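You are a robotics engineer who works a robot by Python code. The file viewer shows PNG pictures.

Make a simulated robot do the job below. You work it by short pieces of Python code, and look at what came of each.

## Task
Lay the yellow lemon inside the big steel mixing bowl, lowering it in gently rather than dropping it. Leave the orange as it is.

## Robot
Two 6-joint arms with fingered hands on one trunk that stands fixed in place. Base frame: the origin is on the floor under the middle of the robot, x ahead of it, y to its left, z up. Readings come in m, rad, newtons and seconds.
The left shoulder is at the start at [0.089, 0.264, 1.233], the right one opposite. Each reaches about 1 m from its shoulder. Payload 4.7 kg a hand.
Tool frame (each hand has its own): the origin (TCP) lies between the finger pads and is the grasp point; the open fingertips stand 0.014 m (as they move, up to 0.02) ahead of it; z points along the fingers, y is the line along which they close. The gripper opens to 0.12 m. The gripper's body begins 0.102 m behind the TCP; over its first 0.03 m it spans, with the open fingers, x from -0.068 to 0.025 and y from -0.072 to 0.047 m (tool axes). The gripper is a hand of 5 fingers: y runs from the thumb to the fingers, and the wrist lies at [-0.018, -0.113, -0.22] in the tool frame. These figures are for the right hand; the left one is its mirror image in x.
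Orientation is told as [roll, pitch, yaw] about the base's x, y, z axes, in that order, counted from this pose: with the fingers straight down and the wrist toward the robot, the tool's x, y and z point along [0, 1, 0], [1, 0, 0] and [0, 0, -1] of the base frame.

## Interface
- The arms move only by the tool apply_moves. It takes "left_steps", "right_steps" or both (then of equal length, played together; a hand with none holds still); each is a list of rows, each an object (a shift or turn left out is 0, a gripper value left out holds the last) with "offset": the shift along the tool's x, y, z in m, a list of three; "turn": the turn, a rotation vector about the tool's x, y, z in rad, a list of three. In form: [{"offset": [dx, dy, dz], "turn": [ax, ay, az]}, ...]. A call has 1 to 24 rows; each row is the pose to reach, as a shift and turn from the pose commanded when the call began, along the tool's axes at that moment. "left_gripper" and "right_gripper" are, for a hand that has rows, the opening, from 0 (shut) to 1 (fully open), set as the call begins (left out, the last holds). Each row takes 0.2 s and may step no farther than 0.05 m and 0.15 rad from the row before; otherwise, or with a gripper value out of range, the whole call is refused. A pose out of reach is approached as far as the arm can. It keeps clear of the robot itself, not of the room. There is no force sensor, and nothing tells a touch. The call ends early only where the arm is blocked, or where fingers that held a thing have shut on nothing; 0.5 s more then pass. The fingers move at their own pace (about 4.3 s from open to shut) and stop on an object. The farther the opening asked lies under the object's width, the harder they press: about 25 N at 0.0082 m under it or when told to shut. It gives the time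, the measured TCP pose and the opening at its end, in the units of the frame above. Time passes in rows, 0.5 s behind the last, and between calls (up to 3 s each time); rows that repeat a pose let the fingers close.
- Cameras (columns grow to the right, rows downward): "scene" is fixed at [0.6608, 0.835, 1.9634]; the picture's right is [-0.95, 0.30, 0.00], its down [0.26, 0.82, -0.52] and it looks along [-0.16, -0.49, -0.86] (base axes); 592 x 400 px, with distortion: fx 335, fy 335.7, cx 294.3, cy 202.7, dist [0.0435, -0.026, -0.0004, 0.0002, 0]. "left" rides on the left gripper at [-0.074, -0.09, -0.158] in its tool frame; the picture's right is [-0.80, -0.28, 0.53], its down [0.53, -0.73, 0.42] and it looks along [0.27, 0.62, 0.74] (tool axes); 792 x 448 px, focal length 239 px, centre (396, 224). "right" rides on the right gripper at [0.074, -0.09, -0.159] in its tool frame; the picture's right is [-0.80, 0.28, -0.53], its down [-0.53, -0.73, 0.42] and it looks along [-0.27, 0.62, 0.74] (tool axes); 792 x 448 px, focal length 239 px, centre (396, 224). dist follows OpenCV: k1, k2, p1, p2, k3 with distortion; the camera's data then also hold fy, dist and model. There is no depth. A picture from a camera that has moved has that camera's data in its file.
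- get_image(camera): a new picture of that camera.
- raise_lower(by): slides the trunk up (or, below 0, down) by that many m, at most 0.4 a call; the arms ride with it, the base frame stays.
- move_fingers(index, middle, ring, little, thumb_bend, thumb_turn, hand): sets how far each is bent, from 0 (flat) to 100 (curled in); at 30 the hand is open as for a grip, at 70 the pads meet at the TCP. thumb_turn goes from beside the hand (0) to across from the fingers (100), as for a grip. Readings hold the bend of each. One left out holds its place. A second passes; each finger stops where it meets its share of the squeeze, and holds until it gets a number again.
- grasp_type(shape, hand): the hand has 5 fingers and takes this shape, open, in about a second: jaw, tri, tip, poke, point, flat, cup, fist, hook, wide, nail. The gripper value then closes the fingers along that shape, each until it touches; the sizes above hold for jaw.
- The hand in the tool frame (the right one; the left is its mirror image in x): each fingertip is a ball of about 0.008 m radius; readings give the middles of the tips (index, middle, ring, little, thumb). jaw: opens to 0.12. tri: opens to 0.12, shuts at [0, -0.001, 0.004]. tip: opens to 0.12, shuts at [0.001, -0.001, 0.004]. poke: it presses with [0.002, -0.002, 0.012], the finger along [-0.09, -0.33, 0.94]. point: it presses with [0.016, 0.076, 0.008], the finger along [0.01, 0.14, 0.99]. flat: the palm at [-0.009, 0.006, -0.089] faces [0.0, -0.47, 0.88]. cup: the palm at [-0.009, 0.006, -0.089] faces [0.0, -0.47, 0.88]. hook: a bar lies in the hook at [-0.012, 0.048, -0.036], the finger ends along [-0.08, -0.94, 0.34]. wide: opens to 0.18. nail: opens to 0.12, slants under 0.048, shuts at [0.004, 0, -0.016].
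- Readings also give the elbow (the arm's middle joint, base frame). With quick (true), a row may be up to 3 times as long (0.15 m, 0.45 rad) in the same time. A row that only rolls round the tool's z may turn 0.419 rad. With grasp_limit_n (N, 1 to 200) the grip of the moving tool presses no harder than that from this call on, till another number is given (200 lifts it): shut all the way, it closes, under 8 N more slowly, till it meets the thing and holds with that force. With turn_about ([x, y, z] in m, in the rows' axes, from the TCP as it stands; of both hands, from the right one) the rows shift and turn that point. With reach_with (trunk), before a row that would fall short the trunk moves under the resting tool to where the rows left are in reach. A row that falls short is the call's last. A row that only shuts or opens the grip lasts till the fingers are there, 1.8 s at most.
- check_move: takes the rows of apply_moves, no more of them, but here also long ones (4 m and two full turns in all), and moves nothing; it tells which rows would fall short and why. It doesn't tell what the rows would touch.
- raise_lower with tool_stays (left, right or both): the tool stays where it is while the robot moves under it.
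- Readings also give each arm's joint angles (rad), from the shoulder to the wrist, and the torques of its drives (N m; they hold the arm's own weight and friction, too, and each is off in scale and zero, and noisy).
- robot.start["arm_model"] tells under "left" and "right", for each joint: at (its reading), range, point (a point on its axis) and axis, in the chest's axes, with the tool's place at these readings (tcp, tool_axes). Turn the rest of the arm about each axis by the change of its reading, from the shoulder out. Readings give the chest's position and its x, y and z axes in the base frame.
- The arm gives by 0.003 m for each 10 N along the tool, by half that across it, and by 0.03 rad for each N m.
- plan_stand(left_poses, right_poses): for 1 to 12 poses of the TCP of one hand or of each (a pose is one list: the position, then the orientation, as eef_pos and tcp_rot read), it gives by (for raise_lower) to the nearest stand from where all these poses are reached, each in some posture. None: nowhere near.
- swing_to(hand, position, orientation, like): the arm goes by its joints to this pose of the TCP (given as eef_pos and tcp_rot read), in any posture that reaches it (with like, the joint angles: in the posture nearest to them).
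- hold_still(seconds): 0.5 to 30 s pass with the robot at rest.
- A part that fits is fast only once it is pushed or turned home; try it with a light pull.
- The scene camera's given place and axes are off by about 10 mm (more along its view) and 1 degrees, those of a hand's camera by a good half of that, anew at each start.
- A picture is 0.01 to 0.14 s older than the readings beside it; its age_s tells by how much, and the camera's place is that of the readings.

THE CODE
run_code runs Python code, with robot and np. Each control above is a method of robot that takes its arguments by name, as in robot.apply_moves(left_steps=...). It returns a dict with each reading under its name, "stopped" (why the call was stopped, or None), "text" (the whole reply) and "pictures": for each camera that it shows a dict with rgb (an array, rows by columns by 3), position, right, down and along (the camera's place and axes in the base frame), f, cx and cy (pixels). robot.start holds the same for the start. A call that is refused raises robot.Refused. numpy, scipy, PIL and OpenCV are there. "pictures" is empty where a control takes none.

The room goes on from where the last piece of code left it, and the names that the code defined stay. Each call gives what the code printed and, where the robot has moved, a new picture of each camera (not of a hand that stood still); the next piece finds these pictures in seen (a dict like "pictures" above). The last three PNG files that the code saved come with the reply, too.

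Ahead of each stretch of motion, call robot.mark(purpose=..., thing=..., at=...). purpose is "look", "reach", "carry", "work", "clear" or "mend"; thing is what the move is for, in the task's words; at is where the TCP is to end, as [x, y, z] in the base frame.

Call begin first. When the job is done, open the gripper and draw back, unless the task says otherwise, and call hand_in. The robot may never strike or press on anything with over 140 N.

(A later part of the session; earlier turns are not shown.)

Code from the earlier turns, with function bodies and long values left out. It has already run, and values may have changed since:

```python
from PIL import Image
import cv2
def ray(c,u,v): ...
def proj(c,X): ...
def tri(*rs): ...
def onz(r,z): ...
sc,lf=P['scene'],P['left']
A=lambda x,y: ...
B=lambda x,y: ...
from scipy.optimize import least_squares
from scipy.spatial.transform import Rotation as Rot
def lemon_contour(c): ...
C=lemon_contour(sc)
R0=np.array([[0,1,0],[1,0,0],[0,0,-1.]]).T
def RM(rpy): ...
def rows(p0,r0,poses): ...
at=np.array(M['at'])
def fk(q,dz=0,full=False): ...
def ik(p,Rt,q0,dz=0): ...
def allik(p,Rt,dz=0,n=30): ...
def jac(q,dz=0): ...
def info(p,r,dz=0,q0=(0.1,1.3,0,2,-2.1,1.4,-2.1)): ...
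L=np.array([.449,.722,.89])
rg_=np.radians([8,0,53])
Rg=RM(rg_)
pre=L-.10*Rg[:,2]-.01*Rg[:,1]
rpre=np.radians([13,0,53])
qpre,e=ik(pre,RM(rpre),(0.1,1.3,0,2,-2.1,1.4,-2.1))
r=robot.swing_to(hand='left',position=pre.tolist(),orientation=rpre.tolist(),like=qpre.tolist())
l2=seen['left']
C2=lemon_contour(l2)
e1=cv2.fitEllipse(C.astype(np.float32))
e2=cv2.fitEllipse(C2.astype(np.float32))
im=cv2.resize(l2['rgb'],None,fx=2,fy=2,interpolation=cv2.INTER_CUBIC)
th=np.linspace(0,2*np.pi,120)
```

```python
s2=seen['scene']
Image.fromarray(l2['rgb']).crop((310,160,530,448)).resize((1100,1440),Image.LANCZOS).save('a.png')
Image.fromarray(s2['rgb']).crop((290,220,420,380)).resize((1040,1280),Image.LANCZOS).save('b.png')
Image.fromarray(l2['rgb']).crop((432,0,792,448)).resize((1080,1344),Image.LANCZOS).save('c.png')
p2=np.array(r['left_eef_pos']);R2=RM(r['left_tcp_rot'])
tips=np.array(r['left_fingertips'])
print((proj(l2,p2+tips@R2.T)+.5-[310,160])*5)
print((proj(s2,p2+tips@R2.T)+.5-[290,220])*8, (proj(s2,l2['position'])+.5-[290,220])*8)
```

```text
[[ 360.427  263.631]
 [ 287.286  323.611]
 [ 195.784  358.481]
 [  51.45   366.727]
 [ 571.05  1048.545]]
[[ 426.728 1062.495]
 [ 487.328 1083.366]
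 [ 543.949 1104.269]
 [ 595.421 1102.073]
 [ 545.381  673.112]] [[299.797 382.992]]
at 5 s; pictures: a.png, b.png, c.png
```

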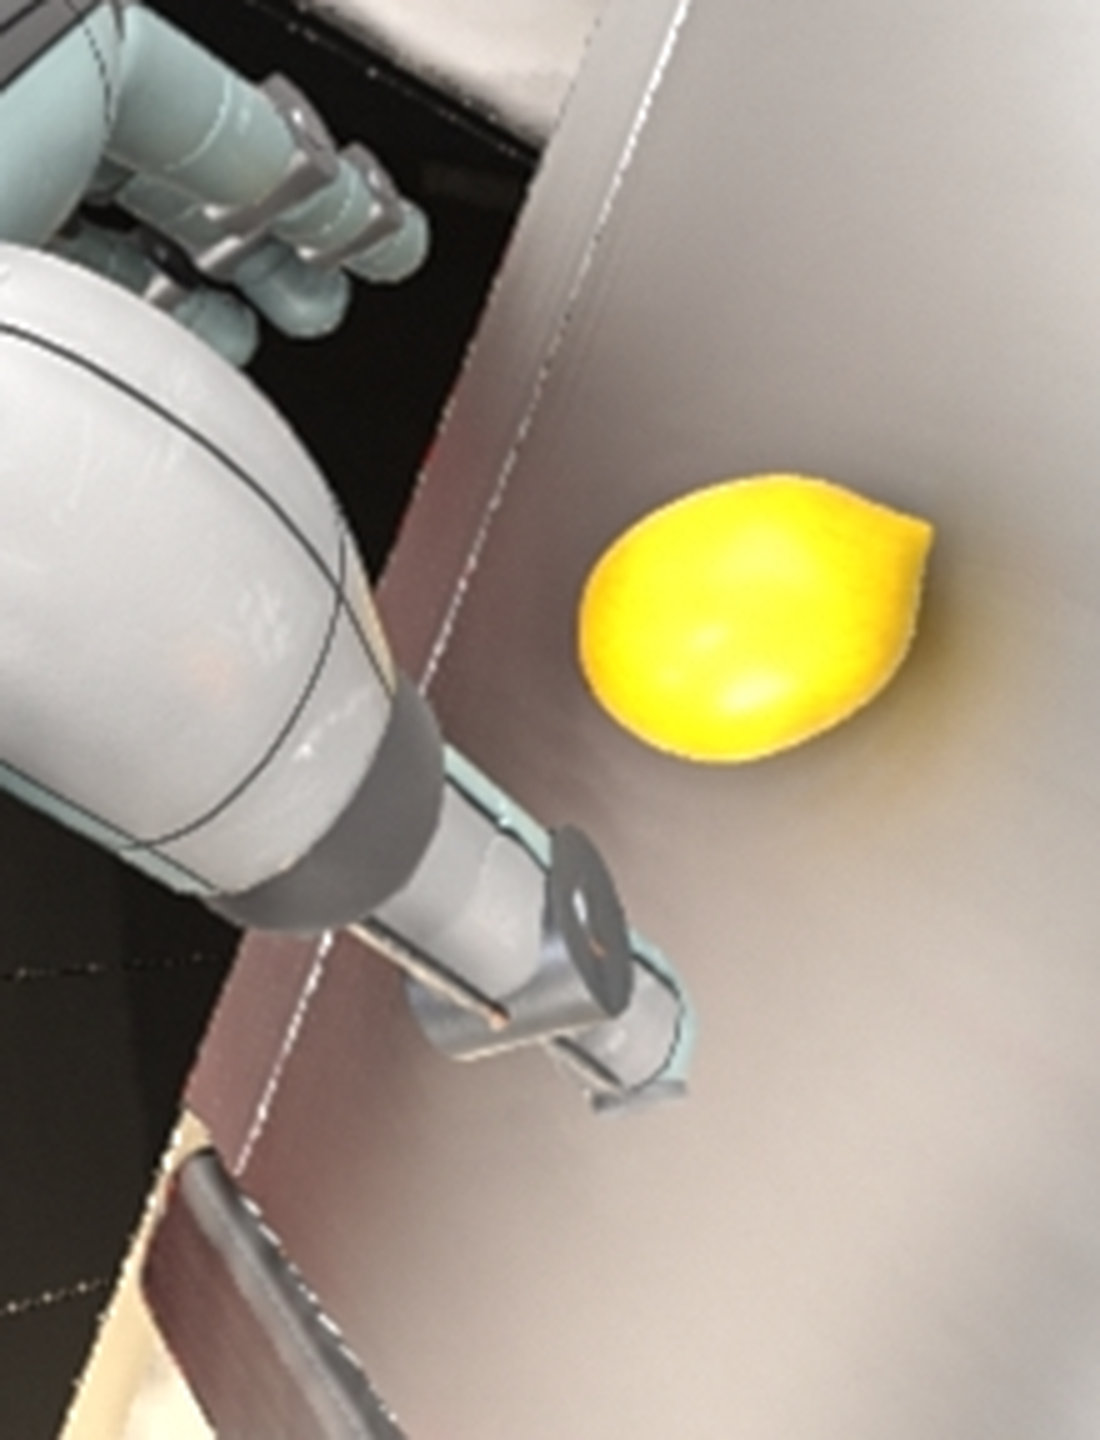

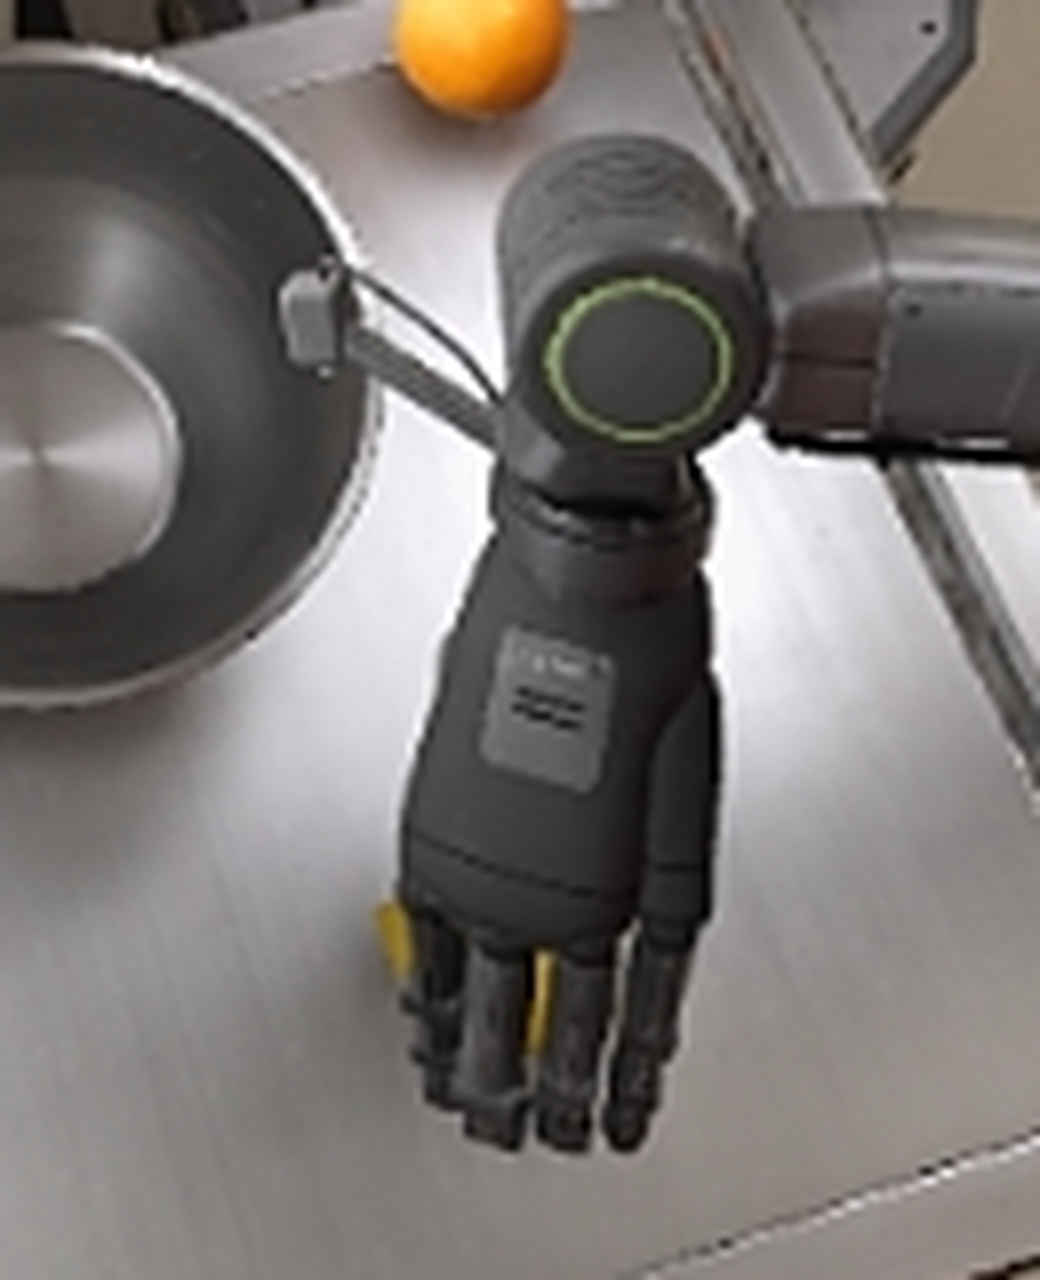

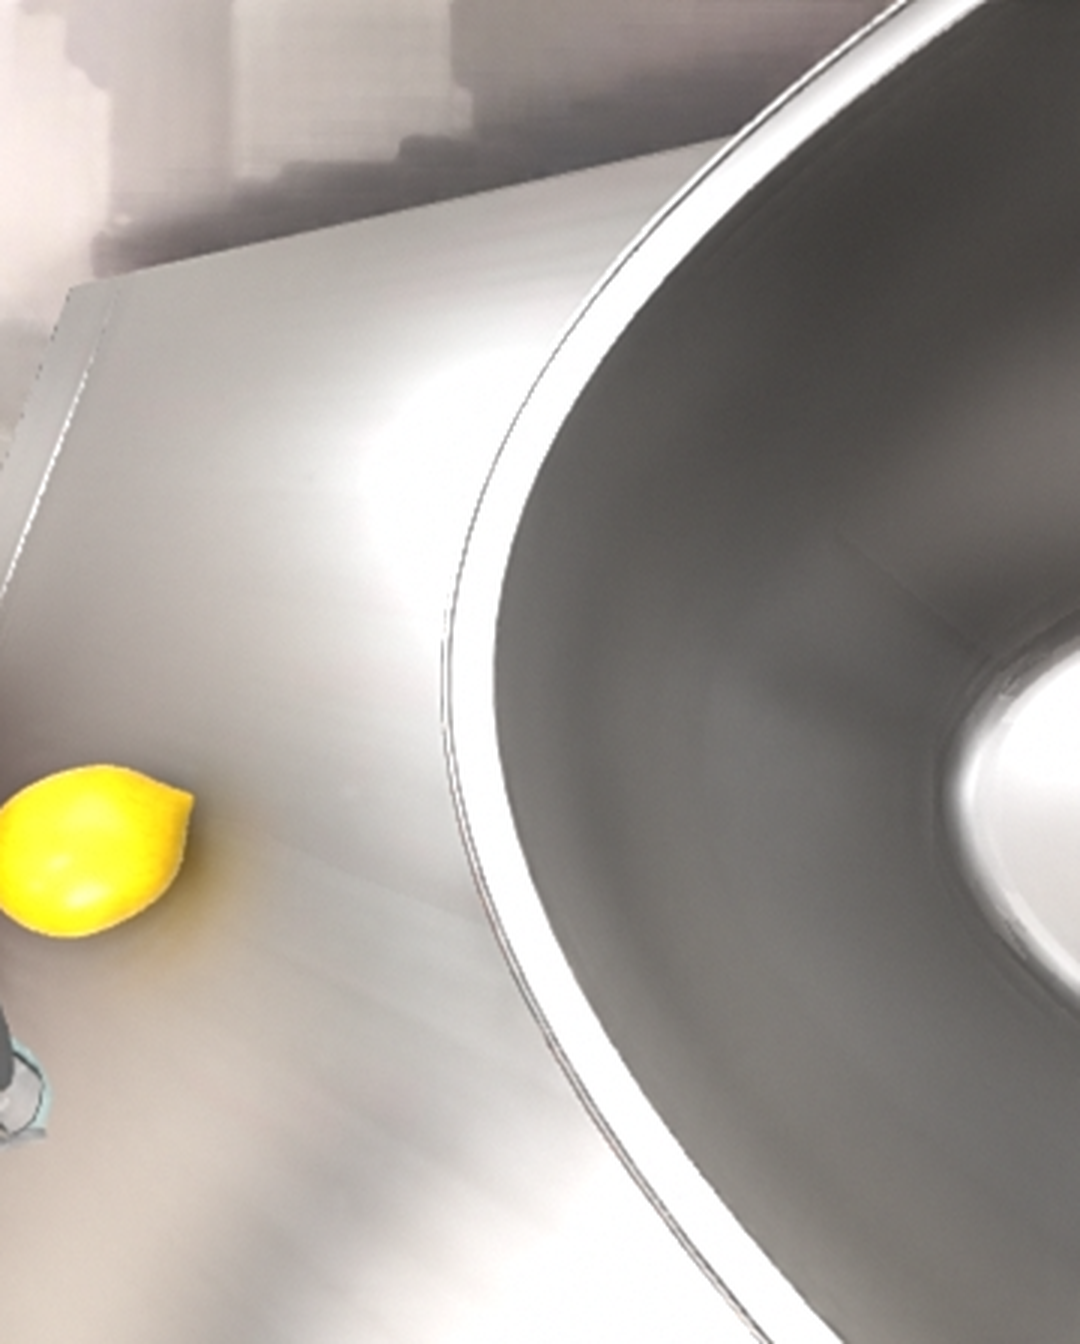

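```python
def adj(c,d):
    F=np.stack([c['right'],c['down'],c['along']],1);c=dict(c)
    c['position']=c['position']+F@d[:3];F=F@Rot.from_rotvec(d[3:]).as_matrix()
    c['right'],c['down'],c['along']=F.T;return c
a_=lambda x,y:np.array([220+x/5-.5,180+y/5-.5]);b_=lambda x,y:np.array([340+x/4-.5,170+y/4-.5])
c_=lambda x,y:np.array([432+x/3-.5,y/3-.5]);d_=lambda x,y:np.array([310+x/5-.5,160+y/5-.5]);e_=lambda x,y:np.array([290+x/8-.5,220+y/8-.5])
rim=[[a_(*p) for p in [(375,226),(162,430),(594,425),(380,644),(229,279),(531,282),(221,579),(534,582)]],
     [b_(*p) for p in [(350,163),(519,300),(320,537),(162,390),(212,232),(473,197),(474,459),(211,499)]],
     [c_(*p) for p in [(898,0),(735,135),(580,310),(478,490),(441,680),(470,880),(545,1050),(650,1215),(760,1343)]]]
bot=[[a_(*p) for p in [(375,402),(292,487),(461,480),(375,570)]],[b_(*p) for p in [(400,317),(328,400),(467,385),(390,462)]],[c_(*p) for p in [(1078,642),(955,800),(1078,1000),(990,715),(985,900)]]]
lem2=[d_(*p) for p in [(579,630),(610,550),(690,492),(780,473),(850,490),(913,630),(865,700),(790,747),(720,764),(640,738),(595,690)]]
lem1=[a_(*p) for p in [(640,741),(690,758),(720,792),(715,842),(680,858),(630,843),(598,810),(610,750)]]
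def res(x,pr=False):
    cs=[adj(sc,x[:6]),adj(lf,x[6:12]),adj(l2,x[6:12])]
    T,bx,by,bz,br,br0=x[12:18];o=[]
    o.append(x[:6]/[.008,.008,.015,.015,.015,.015]);o.append(x[6:12]/[.005,.005,.008,.009,.009,.009])
    for c,a,b in zip(cs,rim,bot):
        for U,z,rr,s in((a,bz,br,.6),(b,T+.003,br0,1.)):
            Q=np.array([onz(ray(c,*u),z) for u in U]);dep=(Q-c['position'])@c['along']
            o.append((np.linalg.norm(Q[:,:2]-[bx,by],axis=1)-rr)/np.hypot(dep/c['f']*s,.001*s))
    def pt(X,obs,s=.8):
        for i,u in obs:o.append((proj(cs[i],X)[0]-u)/s)
    pt([bx,by,T+.003],[(0,a_(375,487)),(1,b_(393,388))])
    pt([*x[18:20],T],[(0,a_(65,340)),(1,b_(480,117))])
    pt([*x[20:22],T],[(0,a_(742,153)),(1,b_(932,787))])
    pt([*x[22:24],T],[(0,a_(1113,947)),(1,b_(103,1095)),(2,d_(185,1103))])
    pt(x[24:27],[(0,a_(655,190)),(1,b_(720,626))])
    pt(x[27:30],[(0,a_(586,769)),(2,d_(932,527))])
    TW=p2+tips@R2.T
    for k,u in zip((0,1,2,4),[(385,240),(303,293),(212,332),(632,1030)]):pt(TW[k],[(2,d_(*u))],2.5)
    for k,u in zip((0,2,3),[(447,1085),(570,1130),(627,1128)]):pt(TW[k],[(0,e_(*u))],1)
    Lc=x[30:33];la,lb,an=x[33:36]
    W=np.diag([1/la,1/lb,1/lb])@Rot.from_euler('z',-an).as_matrix()
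    for c,U,s in((cs[0],lem1,.002),(cs[2],lem2,.001)):
        e=[]
        for u in U:
            oo,d=ray(c,*u);oo=W@(oo-Lc);d=W@d;e.append((np.linalg.norm(np.cross(oo,d/np.linalg.norm(d)))-1)*lb/s)
        o.append(np.array(e))
    o.append(np.array([(Lc[2]-lb-T)/.002]))
    if pr:
        for k in o:print(k.round(1))
    return np.concatenate(o)
x0=np.r_[np.zeros(12),.86,.55,.477,.98,.13,.057,.725,.313,.22,.318,.22,.87,.312,.358,.94,.484,.689,.87,.45,.72,.88,.04,.03,-.7]
s=least_squares(res,x0,loss='soft_l1',x_scale=.01);X=s.x;res(X,True)
sd=np.sqrt(np.diag(np.linalg.inv(s.jac.T@s.jac)))
np.set_printoptions(precision=4)
print('cams',X[:12]);print('T,bowl',X[12:18],sd[12:18]);print('pts',X[18:30]);print('lemon',X[30:],sd[30:])
```

```text
[-0.3 -0.1  2.3 -0.8 -0.4 -0.8]
[-1.3  0.6  0.4 -0.8  0.8  0.2]
[-0.5 -0.9 -0.3  0.2  0.2  0.9 -0.2  0.5]
[ 0.2 -0.4 -0.3 -0.4]
[-1.1 -0.  -0.9 -0.4  2.1  1.5  0.9 -0.2]
[-0.1 -0.2 -0.5 -0.4]
[ 0.3  0.4 -0.7 -0.5 -0.2  0.5  0.5  0.4 -1.2]
[ 0.   0.4 -0.1  0.1  0.3]
[ 0.4 -0.4]
[ 0.7 -0.1]
[0.6 0.1]
[-0.2 -0.7]
[-0.4  0.5]
[0.2 0.1]
[ 0.1 -0.6]
[ 0.  -0.1]
[-0.3 -0.2]
[1.  0.3]
[ 0.1 -0.5]
[-0.3  0. ]
[-0.1  0.1]
[-0.  -0.2]
[0.5 0.5]
[0.4 0.2]
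[-1.1 -0.5]
[ 0.3 -0.3]
[ 0.1 -0.2]
[-0.2  0.1]
[-0.1 -0.1  0.  -0.5 -0.4 -0.2  0.3 -0.2]
[ 0.4  0.5 -0.3 -0.1  0.   0.4 -0.4 -0.3  0.8 -0.1 -0.3]
[0.4]
cams [-0.0028 -0.001   0.0348 -0.0116 -0.0057 -0.0125 -0.0065  0.0032  0.0028 -0.0074  0.0068  0.0022]
T,bowl [0.8507 0.553  0.4807 0.9772 0.1301 0.0571] [0.0028 0.0018 0.002  0.0024 0.0008 0.0008]
pts [0.7282 0.319  0.2227 0.3178 0.2244 0.8592 0.3159 0.3611 0.9227 0.4859 0.6868 0.8709]
lemon [ 0.4519  0.716   0.881   0.0398  0.0295 -0.7526] [0.0012 0.0016 0.0027 0.001  0.0006 0.0509]
at 5 s; pictures: none, as the robot has not moved
```

```python
Lc=X[30:33].copy()
rgr=np.radians([6,0,50]);Rg=RM(rgr)
G=Lc-.003*Rg[:,0]+[0,0,.003]
def line(pa,ra,pb,rb,ss): return [(np.array(pa)+(np.array(pb)-pa)*s,np.array(ra)+(np.array(rb)-ra)*s) for s in ss]
rw=rows(pre,rpre,line(pre,rpre,G,rgr,[.15,.4,.65,.85,.96,1]))
ck=robot.check_move(left_steps=rw)['text'];print(G,ck)
if 'fall short' not in ck or 'no row' in ck:
    robot.mark(purpose="reach",thing="yellow lemon",at=G.tolist())
    r=robot.apply_moves(left_steps=rw,left_gripper=.75)
    print(r['stopped'],{k:v for k,v in r.items() if k.startswith('left')})
```

```text
[0.4542 0.7141 0.8837] every row is in reach
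left fingertips at the last pose, as now bent (base frame): [[0.503, 0.762, 0.879], [0.488, 0.775, 0.88], [0.473, 0.788, 0.887], [0.46, 0.796, 0.911], [0.41, 0.661, 0.881]]
None {'left_eef_pos': [0.4531, 0.7145, 0.8838], 'left_tcp_rot': [0.104, 0.002, 0.874], 'left_grip_width': 0.0901, 'left_shape': 'jaw', 'left_bend': [40.0, 40.0, 40.0, 40.0, 41.0, 99.0], 'left_fingertips': [[-0.0068, 0.055, 0.0047], [0.0126, 0.0543, 0.0049], [0.0336, 0.0535, 0.0008], [0.0503, 0.055, -0.017], [0.0003, -0.054, 0.0035]], 'left_joint angles': [-0.183, 1.398, 0.0, 1.927, -2.44, 1.326, -1.887], 'left_joint torques': [6.54, 25.07, -0.22, 1.95, -1.3, -0.22, -0.1], 'left_elbow': [0.0606, 0.6878, 1.1478], "left joints allow a turn about the tool's z of": [0.698, -0.698]}
at 6 s; pictures: scene, left
```

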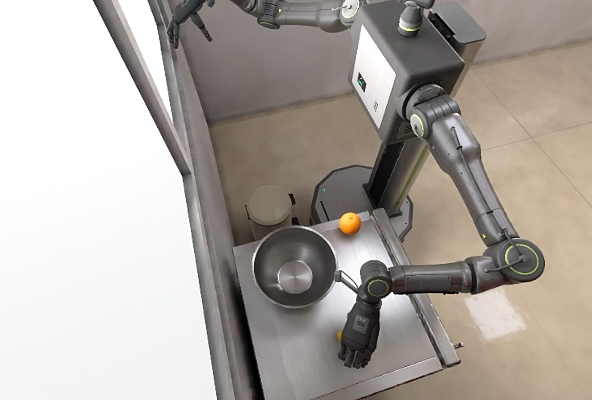

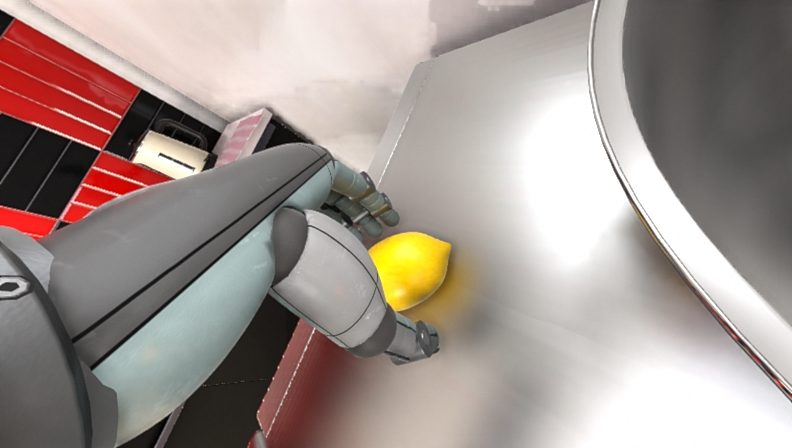

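```python
l3=seen['left'];c3=adj(l3,X[6:12]);c2=adj(l2,X[6:12])
print('nose',tri(ray(c2,*d_(932,527)),ray(c3,451.5,243.5)))
def overlay(c,Lc,an,name,box=(300,160,520,380)):
    k=5;im=np.array(Image.fromarray(c['rgb']).crop(box).resize(((box[2]-box[0])*k,(box[3]-box[1])*k),Image.LANCZOS))
    v=np.random.RandomState(0).randn(6000,3);v/=np.linalg.norm(v,axis=1)[:,None]
    U=(proj(c,Lc+(v*[X[33],X[34],X[34]])@Rot.from_euler('z',an).as_matrix().T)+.5-box[:2])*k
    cv2.polylines(im,[cv2.convexHull(U.astype(np.int32))],True,(255,0,0),1);Image.fromarray(im).save(name)
overlay(c3,Lc,X[35],'a.png')
```

```text
nose (array([0.4858, 0.6813, 0.8831]), [0.0001, 0.0001])
at 6 s; pictures: a.png
```

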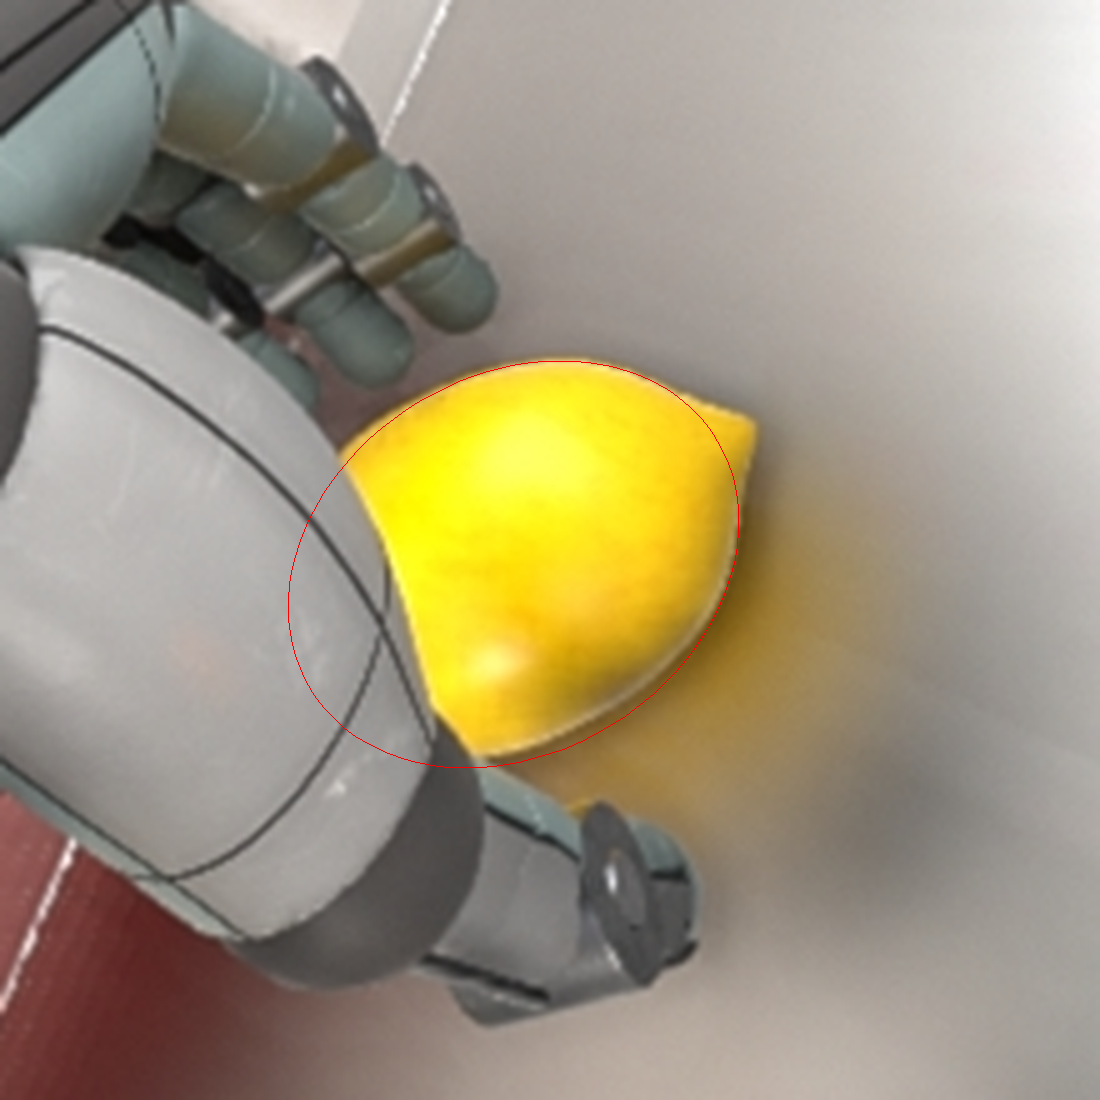

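```python
r=robot.apply_moves(left_steps=[{}],left_gripper=0,grasp_limit_n=12)
print(r['stopped'],{k:v for k,v in r.items() if k.startswith('left')})
overlay(adj(r['pictures']['left'],X[6:12]),Lc,X[35],'a.png')
```

```text
None {'left_eef_pos': [0.4532, 0.7146, 0.8838], 'left_tcp_rot': [0.104, 0.002, 0.874], 'left_grip_width': 0.0472, 'left_shape': 'jaw', 'left_bend': [54.0, 54.0, 58.0, 58.0, 54.0, 100.0], 'left_fingertips': [[-0.0069, 0.0312, 0.005], [0.0127, 0.0321, 0.0047], [0.0319, 0.0272, -0.0001], [0.0498, 0.0278, -0.0155], [-0.0005, -0.034, 0.0024]], 'left_joint angles': [-0.185, 1.4, 0.0, 1.927, -2.44, 1.325, -1.887], 'left_joint torques': [6.87, 25.03, -0.37, 2.15, -1.13, -0.15, -0.11], 'left_elbow': [0.0606, 0.6878, 1.1478], "left joints allow a turn about the tool's z of": [0.698, -0.698]}
Traceback (most recent call last):
  File "code13", line 4, in <module>
    overlay(adj(r['pictures']['left'],X[6:12]),Lc,X[35],'a.png')
                ~~~~~~~~~~~~~^^^^^^^^
KeyError: 'left'
at 9 s; pictures: scene, left
```

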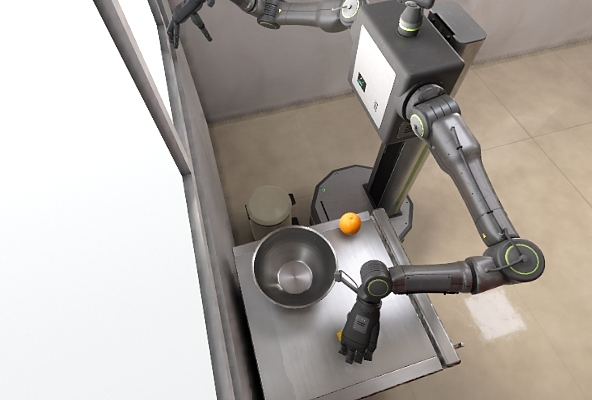

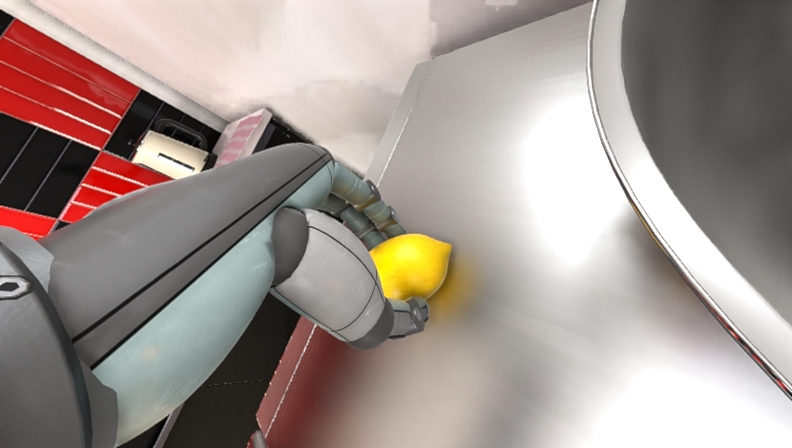

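```python
g=robot.get_image(camera='left');print({k:v for k,v in g.items() if k.startswith('left')})
l4=g['pictures']['left'];overlay(adj(l4,X[6:12]),Lc,X[35],'a.png')
from scipy.interpolate import PchipInterpolator
Bc=X[13:15].copy()
K=np.array([[*G,6,0,50],[.456,.710,.93,7,0,50],[.465,.690,1.0,10,0,49],[.485,.640,1.045,10,0,41],[.520,.560,1.05,7,0,24],[.547,.495,1.03,5,0,11],[.553,.479,.985,4,0,8]])
d=np.r_[0,np.cumsum(np.linalg.norm(np.diff(K[:,:3],axis=0),axis=1))];sp=PchipInterpolator(d/d[-1],K)
w=np.r_[.25,.5,.75,np.ones(11),.75,.5,.25];ss=np.cumsum(w)/w.sum()
path=[(k[:3],np.radians(k[3:])) for k in sp(ss)]
np.set_printoptions(precision=3)
for p,rr in path: print(p,round(np.linalg.norm(p[:2]-Bc),3),info(p,rr))
rw=rows(G,rgr,path);print(robot.check_move(left_steps=rw)['text'])
```

```text
{}
[0.454 0.714 0.891] 0.253 [-0.17   1.402  0.     1.922 -2.429  1.337 -1.896] e=0.000 sv=0.080 det=-0.63 elb=[0.067 0.688 1.15 ]
[0.455 0.713 0.905] 0.252 [-0.171  1.443  0.     1.935 -2.397  1.34  -1.879] e=0.000 sv=0.073 det=-0.58 elb=[0.069 0.691 1.167]
[0.456 0.71  0.926] 0.249 [-0.168  1.501  0.     1.952 -2.35   1.347 -1.857] e=0.000 sv=0.065 det=-0.50 elb=[0.074 0.693 1.191]
[0.458 0.706 0.955] 0.244 [-0.146  1.566  0.     1.972 -2.292  1.376 -1.845] e=0.000 sv=0.054 det=-0.42 elb=[0.081 0.695 1.219]
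[0.462 0.697 0.983] 0.235 [-0.097  1.602  0.     1.993 -2.246  1.435 -1.858] e=0.000 sv=0.048 det=-0.37 elb=[0.091 0.694 1.235]
[0.467 0.686 1.007] 0.223 [-0.047  1.628  0.     2.013 -2.206  1.479 -1.867] e=0.000 sv=0.043 det=-0.34 elb=[0.098 0.693 1.247]
[0.474 0.667 1.03 ] 0.202 [ 0.014  1.64   0.     2.044 -2.169  1.514 -1.897] e=0.000 sv=0.040 det=-0.31 elb=[0.105 0.692 1.254]
[0.483 0.644 1.044] 0.177 [ 0.097  1.601  0.     2.079 -2.161  1.575 -1.957] e=0.000 sv=0.044 det=-0.34 elb=[0.117 0.692 1.24 ]
[0.494 0.62  1.047] 0.151 [ 0.167  1.535  0.     2.112 -2.176  1.626 -2.024] e=0.000 sv=0.051 det=-0.39 elb=[0.13  0.691 1.216]
[0.505 0.593 1.049] 0.122 [ 0.222  1.479  0.     2.14  -2.175  1.637 -2.093] e=0.000 sv=0.056 det=-0.42 elb=[0.144 0.688 1.196]
[0.517 0.566 1.05 ] 0.093 [ 0.274  1.418  0.     2.159 -2.17   1.647 -2.167] e=0.000 sv=0.061 det=-0.46 elb=[0.159 0.684 1.175]
[0.529 0.539 1.048] 0.063 [ 0.329  1.337  0.     2.175 -2.178  1.677 -2.247] e=0.000 sv=0.069 det=-0.51 elb=[0.179 0.675 1.148]
[0.541 0.511 1.039] 0.033 [ 0.372  1.243  0.     2.186 -2.199  1.706 -2.332] e=0.000 sv=0.076 det=-0.57 elb=[0.201 0.662 1.116]
[0.548 0.493 1.027] 0.013 [ 0.383  1.174  0.     2.19  -2.224  1.713 -2.39 ] e=0.000 sv=0.082 det=-0.62 elb=[0.212 0.65  1.091]
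[0.551 0.484 1.009] 0.004 [ 0.365  1.124  0.     2.19  -2.26   1.702 -2.427] e=0.000 sv=0.086 det=-0.65 elb=[0.213 0.642 1.07 ]
[0.553 0.48  0.993] 0.001 [ 0.343  1.088  0.     2.187 -2.292  1.688 -2.452] e=0.000 sv=0.089 det=-0.68 elb=[0.21  0.636 1.054]
[0.553 0.479 0.985] 0.002 [ 0.33   1.072  0.     2.185 -2.309  1.68  -2.462] e=0.000 sv=0.091 det=-0.69 elb=[0.208 0.633 1.046]
every row is in reach
left fingertips at the last pose, as now bent (base frame): [[0.586, 0.477, 0.98], [0.583, 0.497, 0.981], [0.575, 0.514, 0.987], [0.575, 0.532, 1.004], [0.519, 0.473, 0.982]]
at 9 s; pictures: scene, a.png
```

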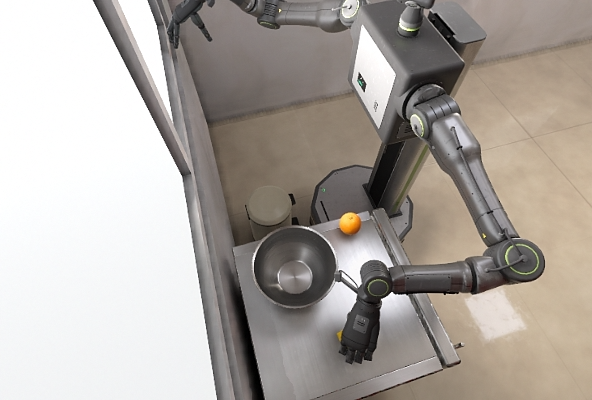

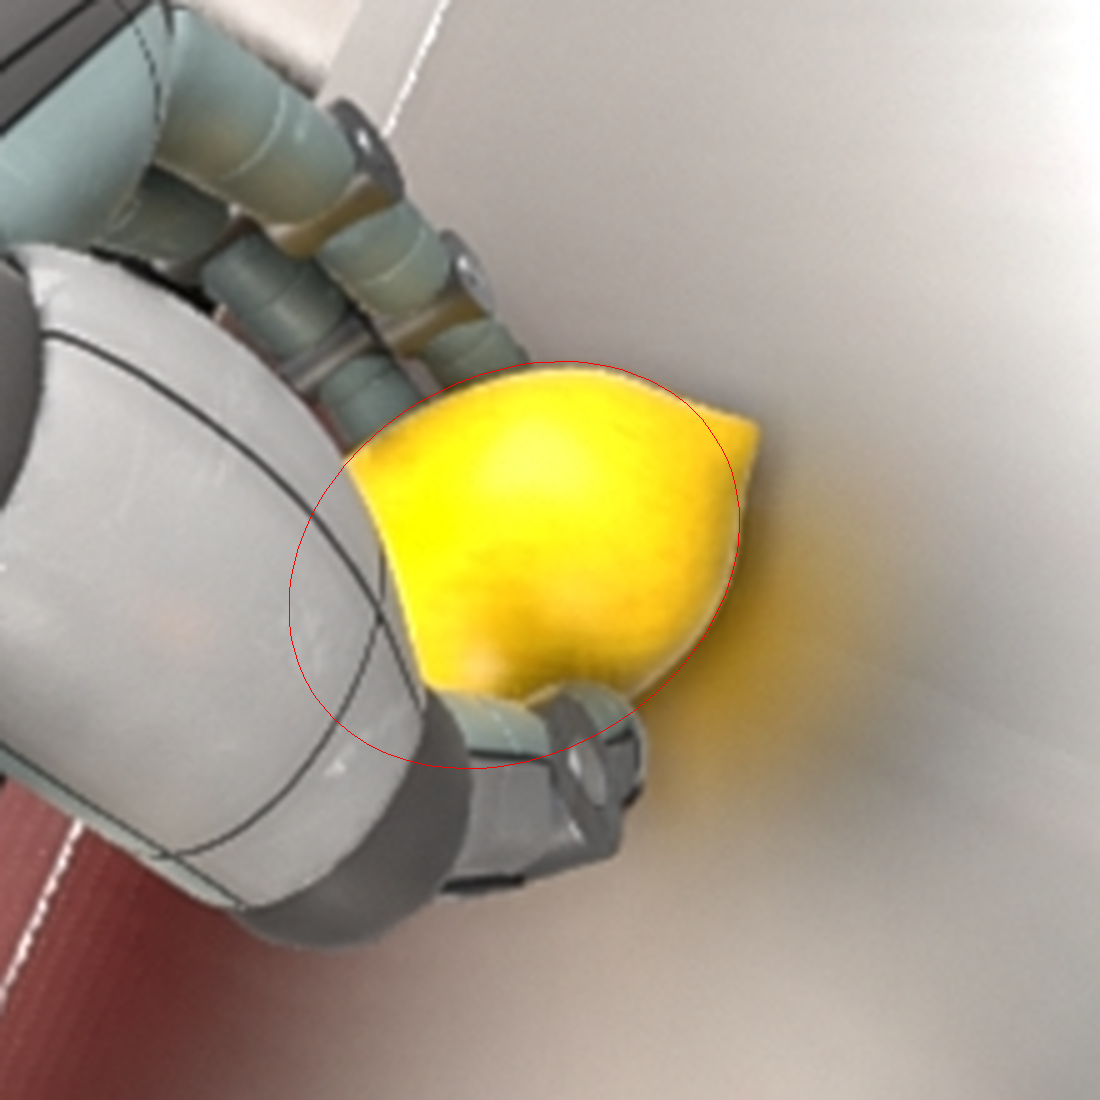

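```python
robot.mark(purpose="carry",thing="yellow lemon",at=[.553,.479,.887])
r=robot.apply_moves(left_steps=rw)
print(r['stopped'],{k:v for k,v in r.items() if k.startswith('left')})
pc,rc=path[-1]
```

```text
None {'left_eef_pos': [0.5529, 0.4796, 0.984], 'left_tcp_rot': [0.066, 0.001, 0.14], 'left_grip_width': 0.046, 'left_shape': 'jaw', 'left_bend': [54.0, 54.0, 58.0, 58.0, 55.0, 100.0], 'left_fingertips': [[-0.0069, 0.0312, 0.005], [0.0127, 0.0321, 0.0047], [0.0319, 0.0272, -0.0001], [0.0498, 0.0278, -0.0155], [-0.0005, -0.034, 0.0024]], 'left_joint angles': [0.323, 1.086, 0.0, 2.196, -2.297, 1.672, -2.449], 'left_joint torques': [13.97, 19.97, -0.17, 2.9, -0.86, -0.98, -0.17], 'left_elbow': [0.2022, 0.6359, 1.0513], "left joints allow a turn about the tool's z of": [0.524, -0.349]}
at 14 s; pictures: scene, left
```

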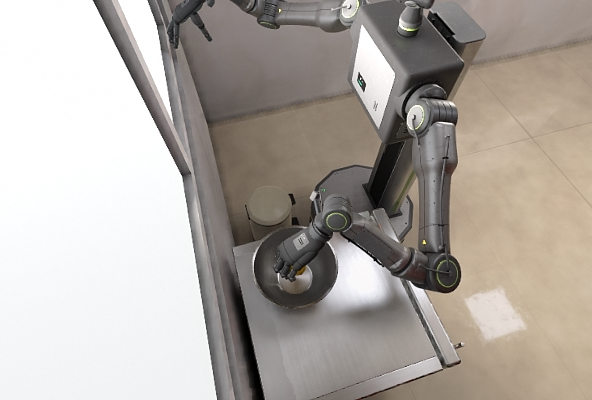

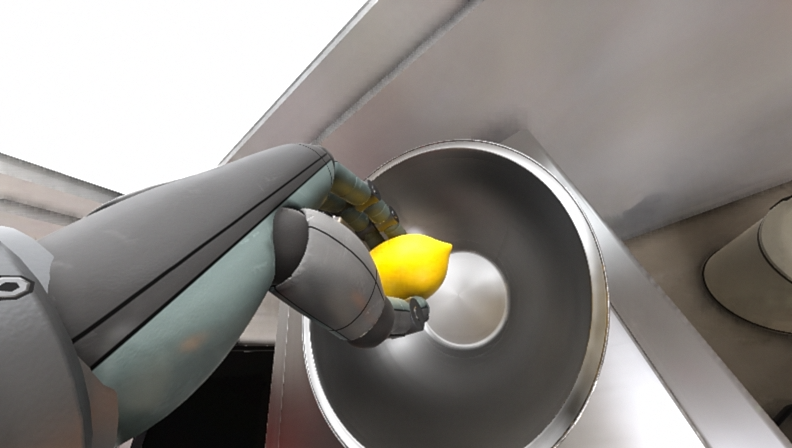

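```python
l5=seen['left'];c5=adj(l5,X[6:12]);box=(290,120,630,448);k=4
im=np.array(Image.fromarray(l5['rgb']).crop(box).resize((340*k,328*k),Image.LANCZOS))
for rr,z in ((X[16],X[15]),(X[17],X[12]+.003),(0,X[12]+.003)):
    for u in proj(c5,np.stack([Bc[0]+rr*np.cos(th),Bc[1]+rr*np.sin(th),z+0*th],1))[::2]:
        cv2.circle(im,tuple(((u+.5-box[:2])*k).astype(int).tolist()),2,(255,0,0),-1)
Image.fromarray(im).save('a.png')
```

```text
at 14 s; pictures: a.png
```

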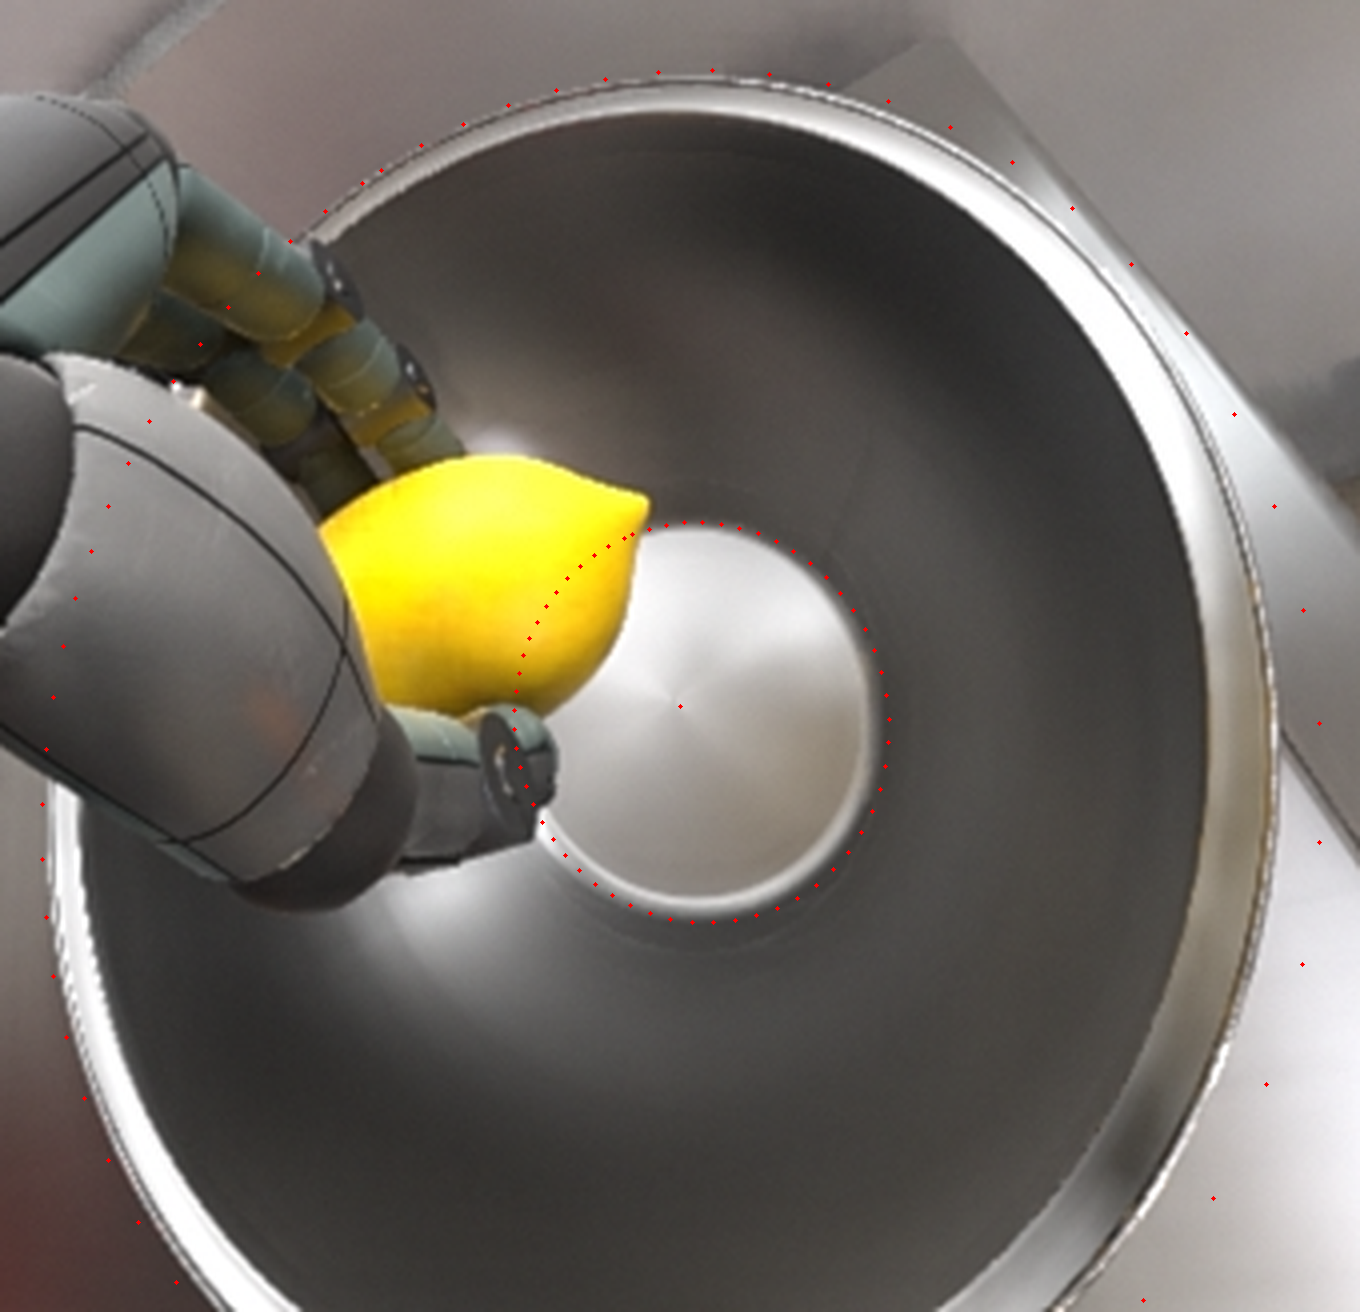

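```python
D=np.array([.553,.479,.8862]);rd=np.radians([3,0,6])
print(info(D,rd))
rw=rows(pc,rc,line(pc,rc,D,rd,[.1,.27,.46,.63,.77,.87,.93,.965,.988,1]))
ck=robot.check_move(left_steps=rw)['text'];print(ck)
if 'every row is in reach' in ck:
    robot.mark(purpose="carry",thing="yellow lemon",at=D.tolist())
    r=robot.apply_moves(left_steps=rw)
    print(r['stopped'],{k:v for k,v in r.items() if k.startswith('left')})
```

```text
[ 0.177  0.908  0.     2.114 -2.476  1.526 -2.613] e=0.000 sv=0.109 det=-0.88 elb=[0.169 0.6   0.972]
every row is in reach
left fingertips at the last pose, as now bent (base frame): [[0.585, 0.476, 0.881], [0.583, 0.495, 0.882], [0.576, 0.514, 0.888], [0.577, 0.532, 0.904], [0.519, 0.475, 0.883]]
None {'left_eef_pos': [0.5516, 0.4795, 0.8877], 'left_tcp_rot': [0.053, -0.005, 0.105], 'left_grip_width': 0.046, 'left_shape': 'jaw', 'left_bend': [54.0, 54.0, 58.0, 58.0, 55.0, 100.0], 'left_fingertips': [[-0.0069, 0.0312, 0.005], [0.0127, 0.0321, 0.0047], [0.0319, 0.0272, -0.0001], [0.0498, 0.0278, -0.0155], [-0.0005, -0.034, 0.0024]], 'left_joint angles': [0.173, 0.922, 0.0, 2.129, -2.47, 1.524, -2.597], 'left_joint torques': [11.73, 17.54, -0.24, 4.5, -0.77, -0.95, -0.16], 'left_elbow': [0.1667, 0.6036, 0.9741], "left joints allow a turn about the tool's z of": [0.349, -0.524]}
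at 16 s; pictures: scene, left
```

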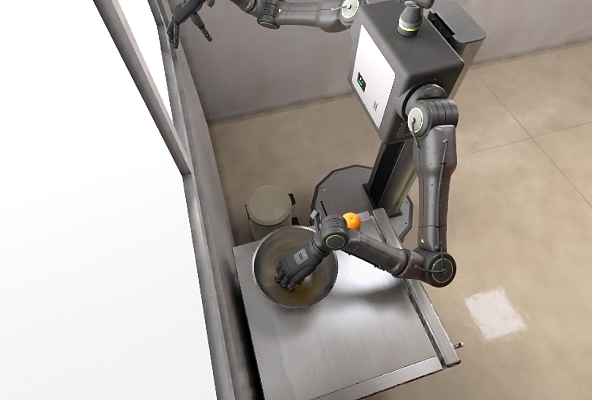

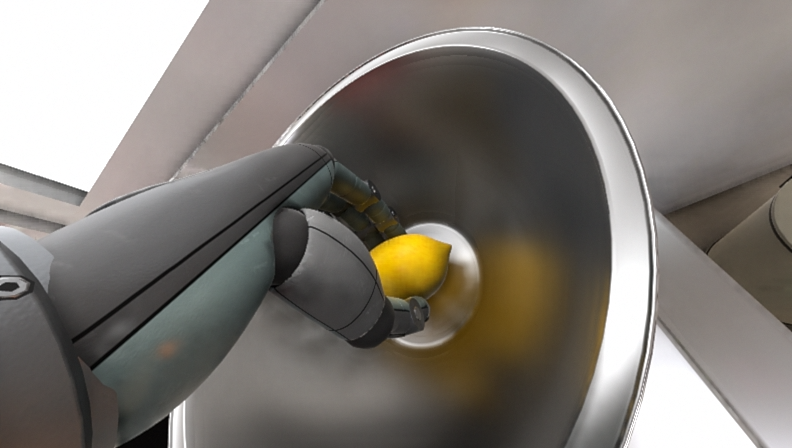

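```python
E=np.array([.50,.478,1.09])
robot.mark(purpose="clear",thing="yellow lemon",at=E.tolist())
r=robot.apply_moves(left_steps=[{}],left_gripper=.68)
print(r['stopped'],{k:v for k,v in r.items() if k.startswith('left')})
```

```text
None {'left_eef_pos': [0.553, 0.4792, 0.8872], 'left_tcp_rot': [0.053, -0.003, 0.105], 'left_grip_width': 0.0824, 'left_shape': 'jaw', 'left_bend': [43.0, 43.0, 43.0, 44.0, 43.0, 99.0], 'left_fingertips': [[-0.0068, 0.0491, 0.0057], [0.0125, 0.049, 0.005], [0.0329, 0.0509, -0.0002], [0.0499, 0.0493, -0.0146], [0.0008, -0.0508, 0.0037]], 'left_joint angles': [0.173, 0.92, 0.0, 2.126, -2.471, 1.522, -2.599], 'left_joint torques': [12.53, 18.58, -0.41, 5.11, -0.66, -0.98, -0.12], 'left_elbow': [0.1676, 0.6021, 0.9753], "left joints allow a turn about the tool's z of": [0.349, -0.524]}
at 17 s; pictures: scene, left
```

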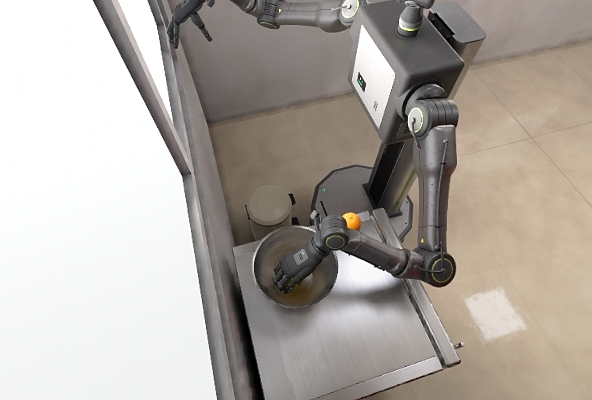

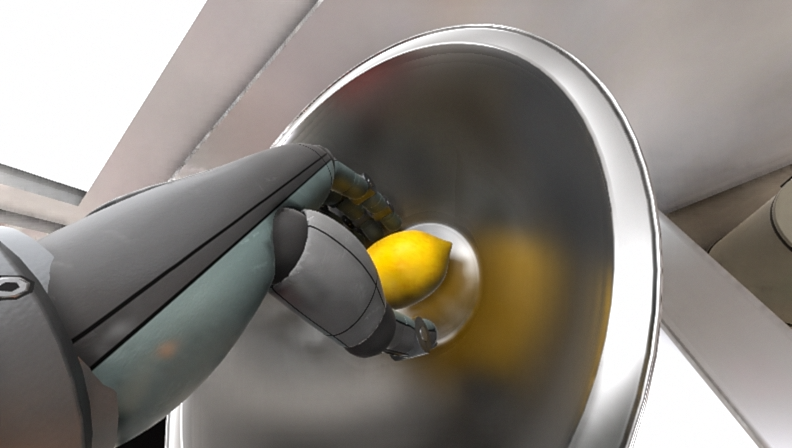

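```python
PP=[[.553,.479,.897],[.553,.479,.92],[.553,.479,.955],[.552,.479,.995],[.546,.479,1.033],[.532,.479,1.064],[.512,.478,1.083],E]
rw=rows(D,rd,[(p,rd) for p in PP]);print(info(E,rd))
ck=robot.check_move(left_steps=rw)['text'];print(ck)
if 'every row is in reach' in ck:
    robot.mark(purpose="clear",thing="yellow lemon",at=E.tolist())
    r=robot.apply_moves(left_steps=rw)
    print(r['stopped'],{k:v for k,v in r.items() if k.startswith('left')})
    s9=robot.get_image(camera='scene')['pictures']['scene']
    Image.fromarray(np.hstack([sc['rgb'][190:380,230:410],s9['rgb'][190:380,230:410]])).resize((1440,760),Image.LANCZOS).save('a.png')
```

```text
[ 0.326  1.53   0.     2.292 -1.924  1.462 -2.245] e=0.000 sv=0.045 det=-0.29 elb=[0.155 0.688 1.225]
every row is in reach
left fingertips at the last pose, as now bent (base frame): [[0.549, 0.476, 1.085], [0.547, 0.496, 1.086], [0.546, 0.516, 1.092], [0.544, 0.532, 1.107], [0.449, 0.473, 1.086]]
None {'left_eef_pos': [0.5015, 0.478, 1.0898], 'left_tcp_rot': [0.053, -0.005, 0.105], 'left_grip_width': 0.0825, 'left_shape': 'jaw', 'left_bend': [43.0, 43.0, 43.0, 44.0, 43.0, 99.0], 'left_fingertips': [[-0.0068, 0.0491, 0.0057], [0.0125, 0.049, 0.005], [0.0329, 0.0509, -0.0002], [0.0499, 0.0493, -0.0146], [0.0008, -0.0508, 0.0037]], 'left_joint angles': [0.321, 1.546, 0.0, 2.297, -1.922, 1.447, -2.234], 'left_joint torques': [10.5, 21.19, -0.14, -1.45, -0.95, -0.64, -0.1], 'left_elbow': [0.1504, 0.6891, 1.2308], "left joints allow a turn about the tool's z of": [0.524, -0.349]}
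at 20 s; pictures: scene, left, a.png
```

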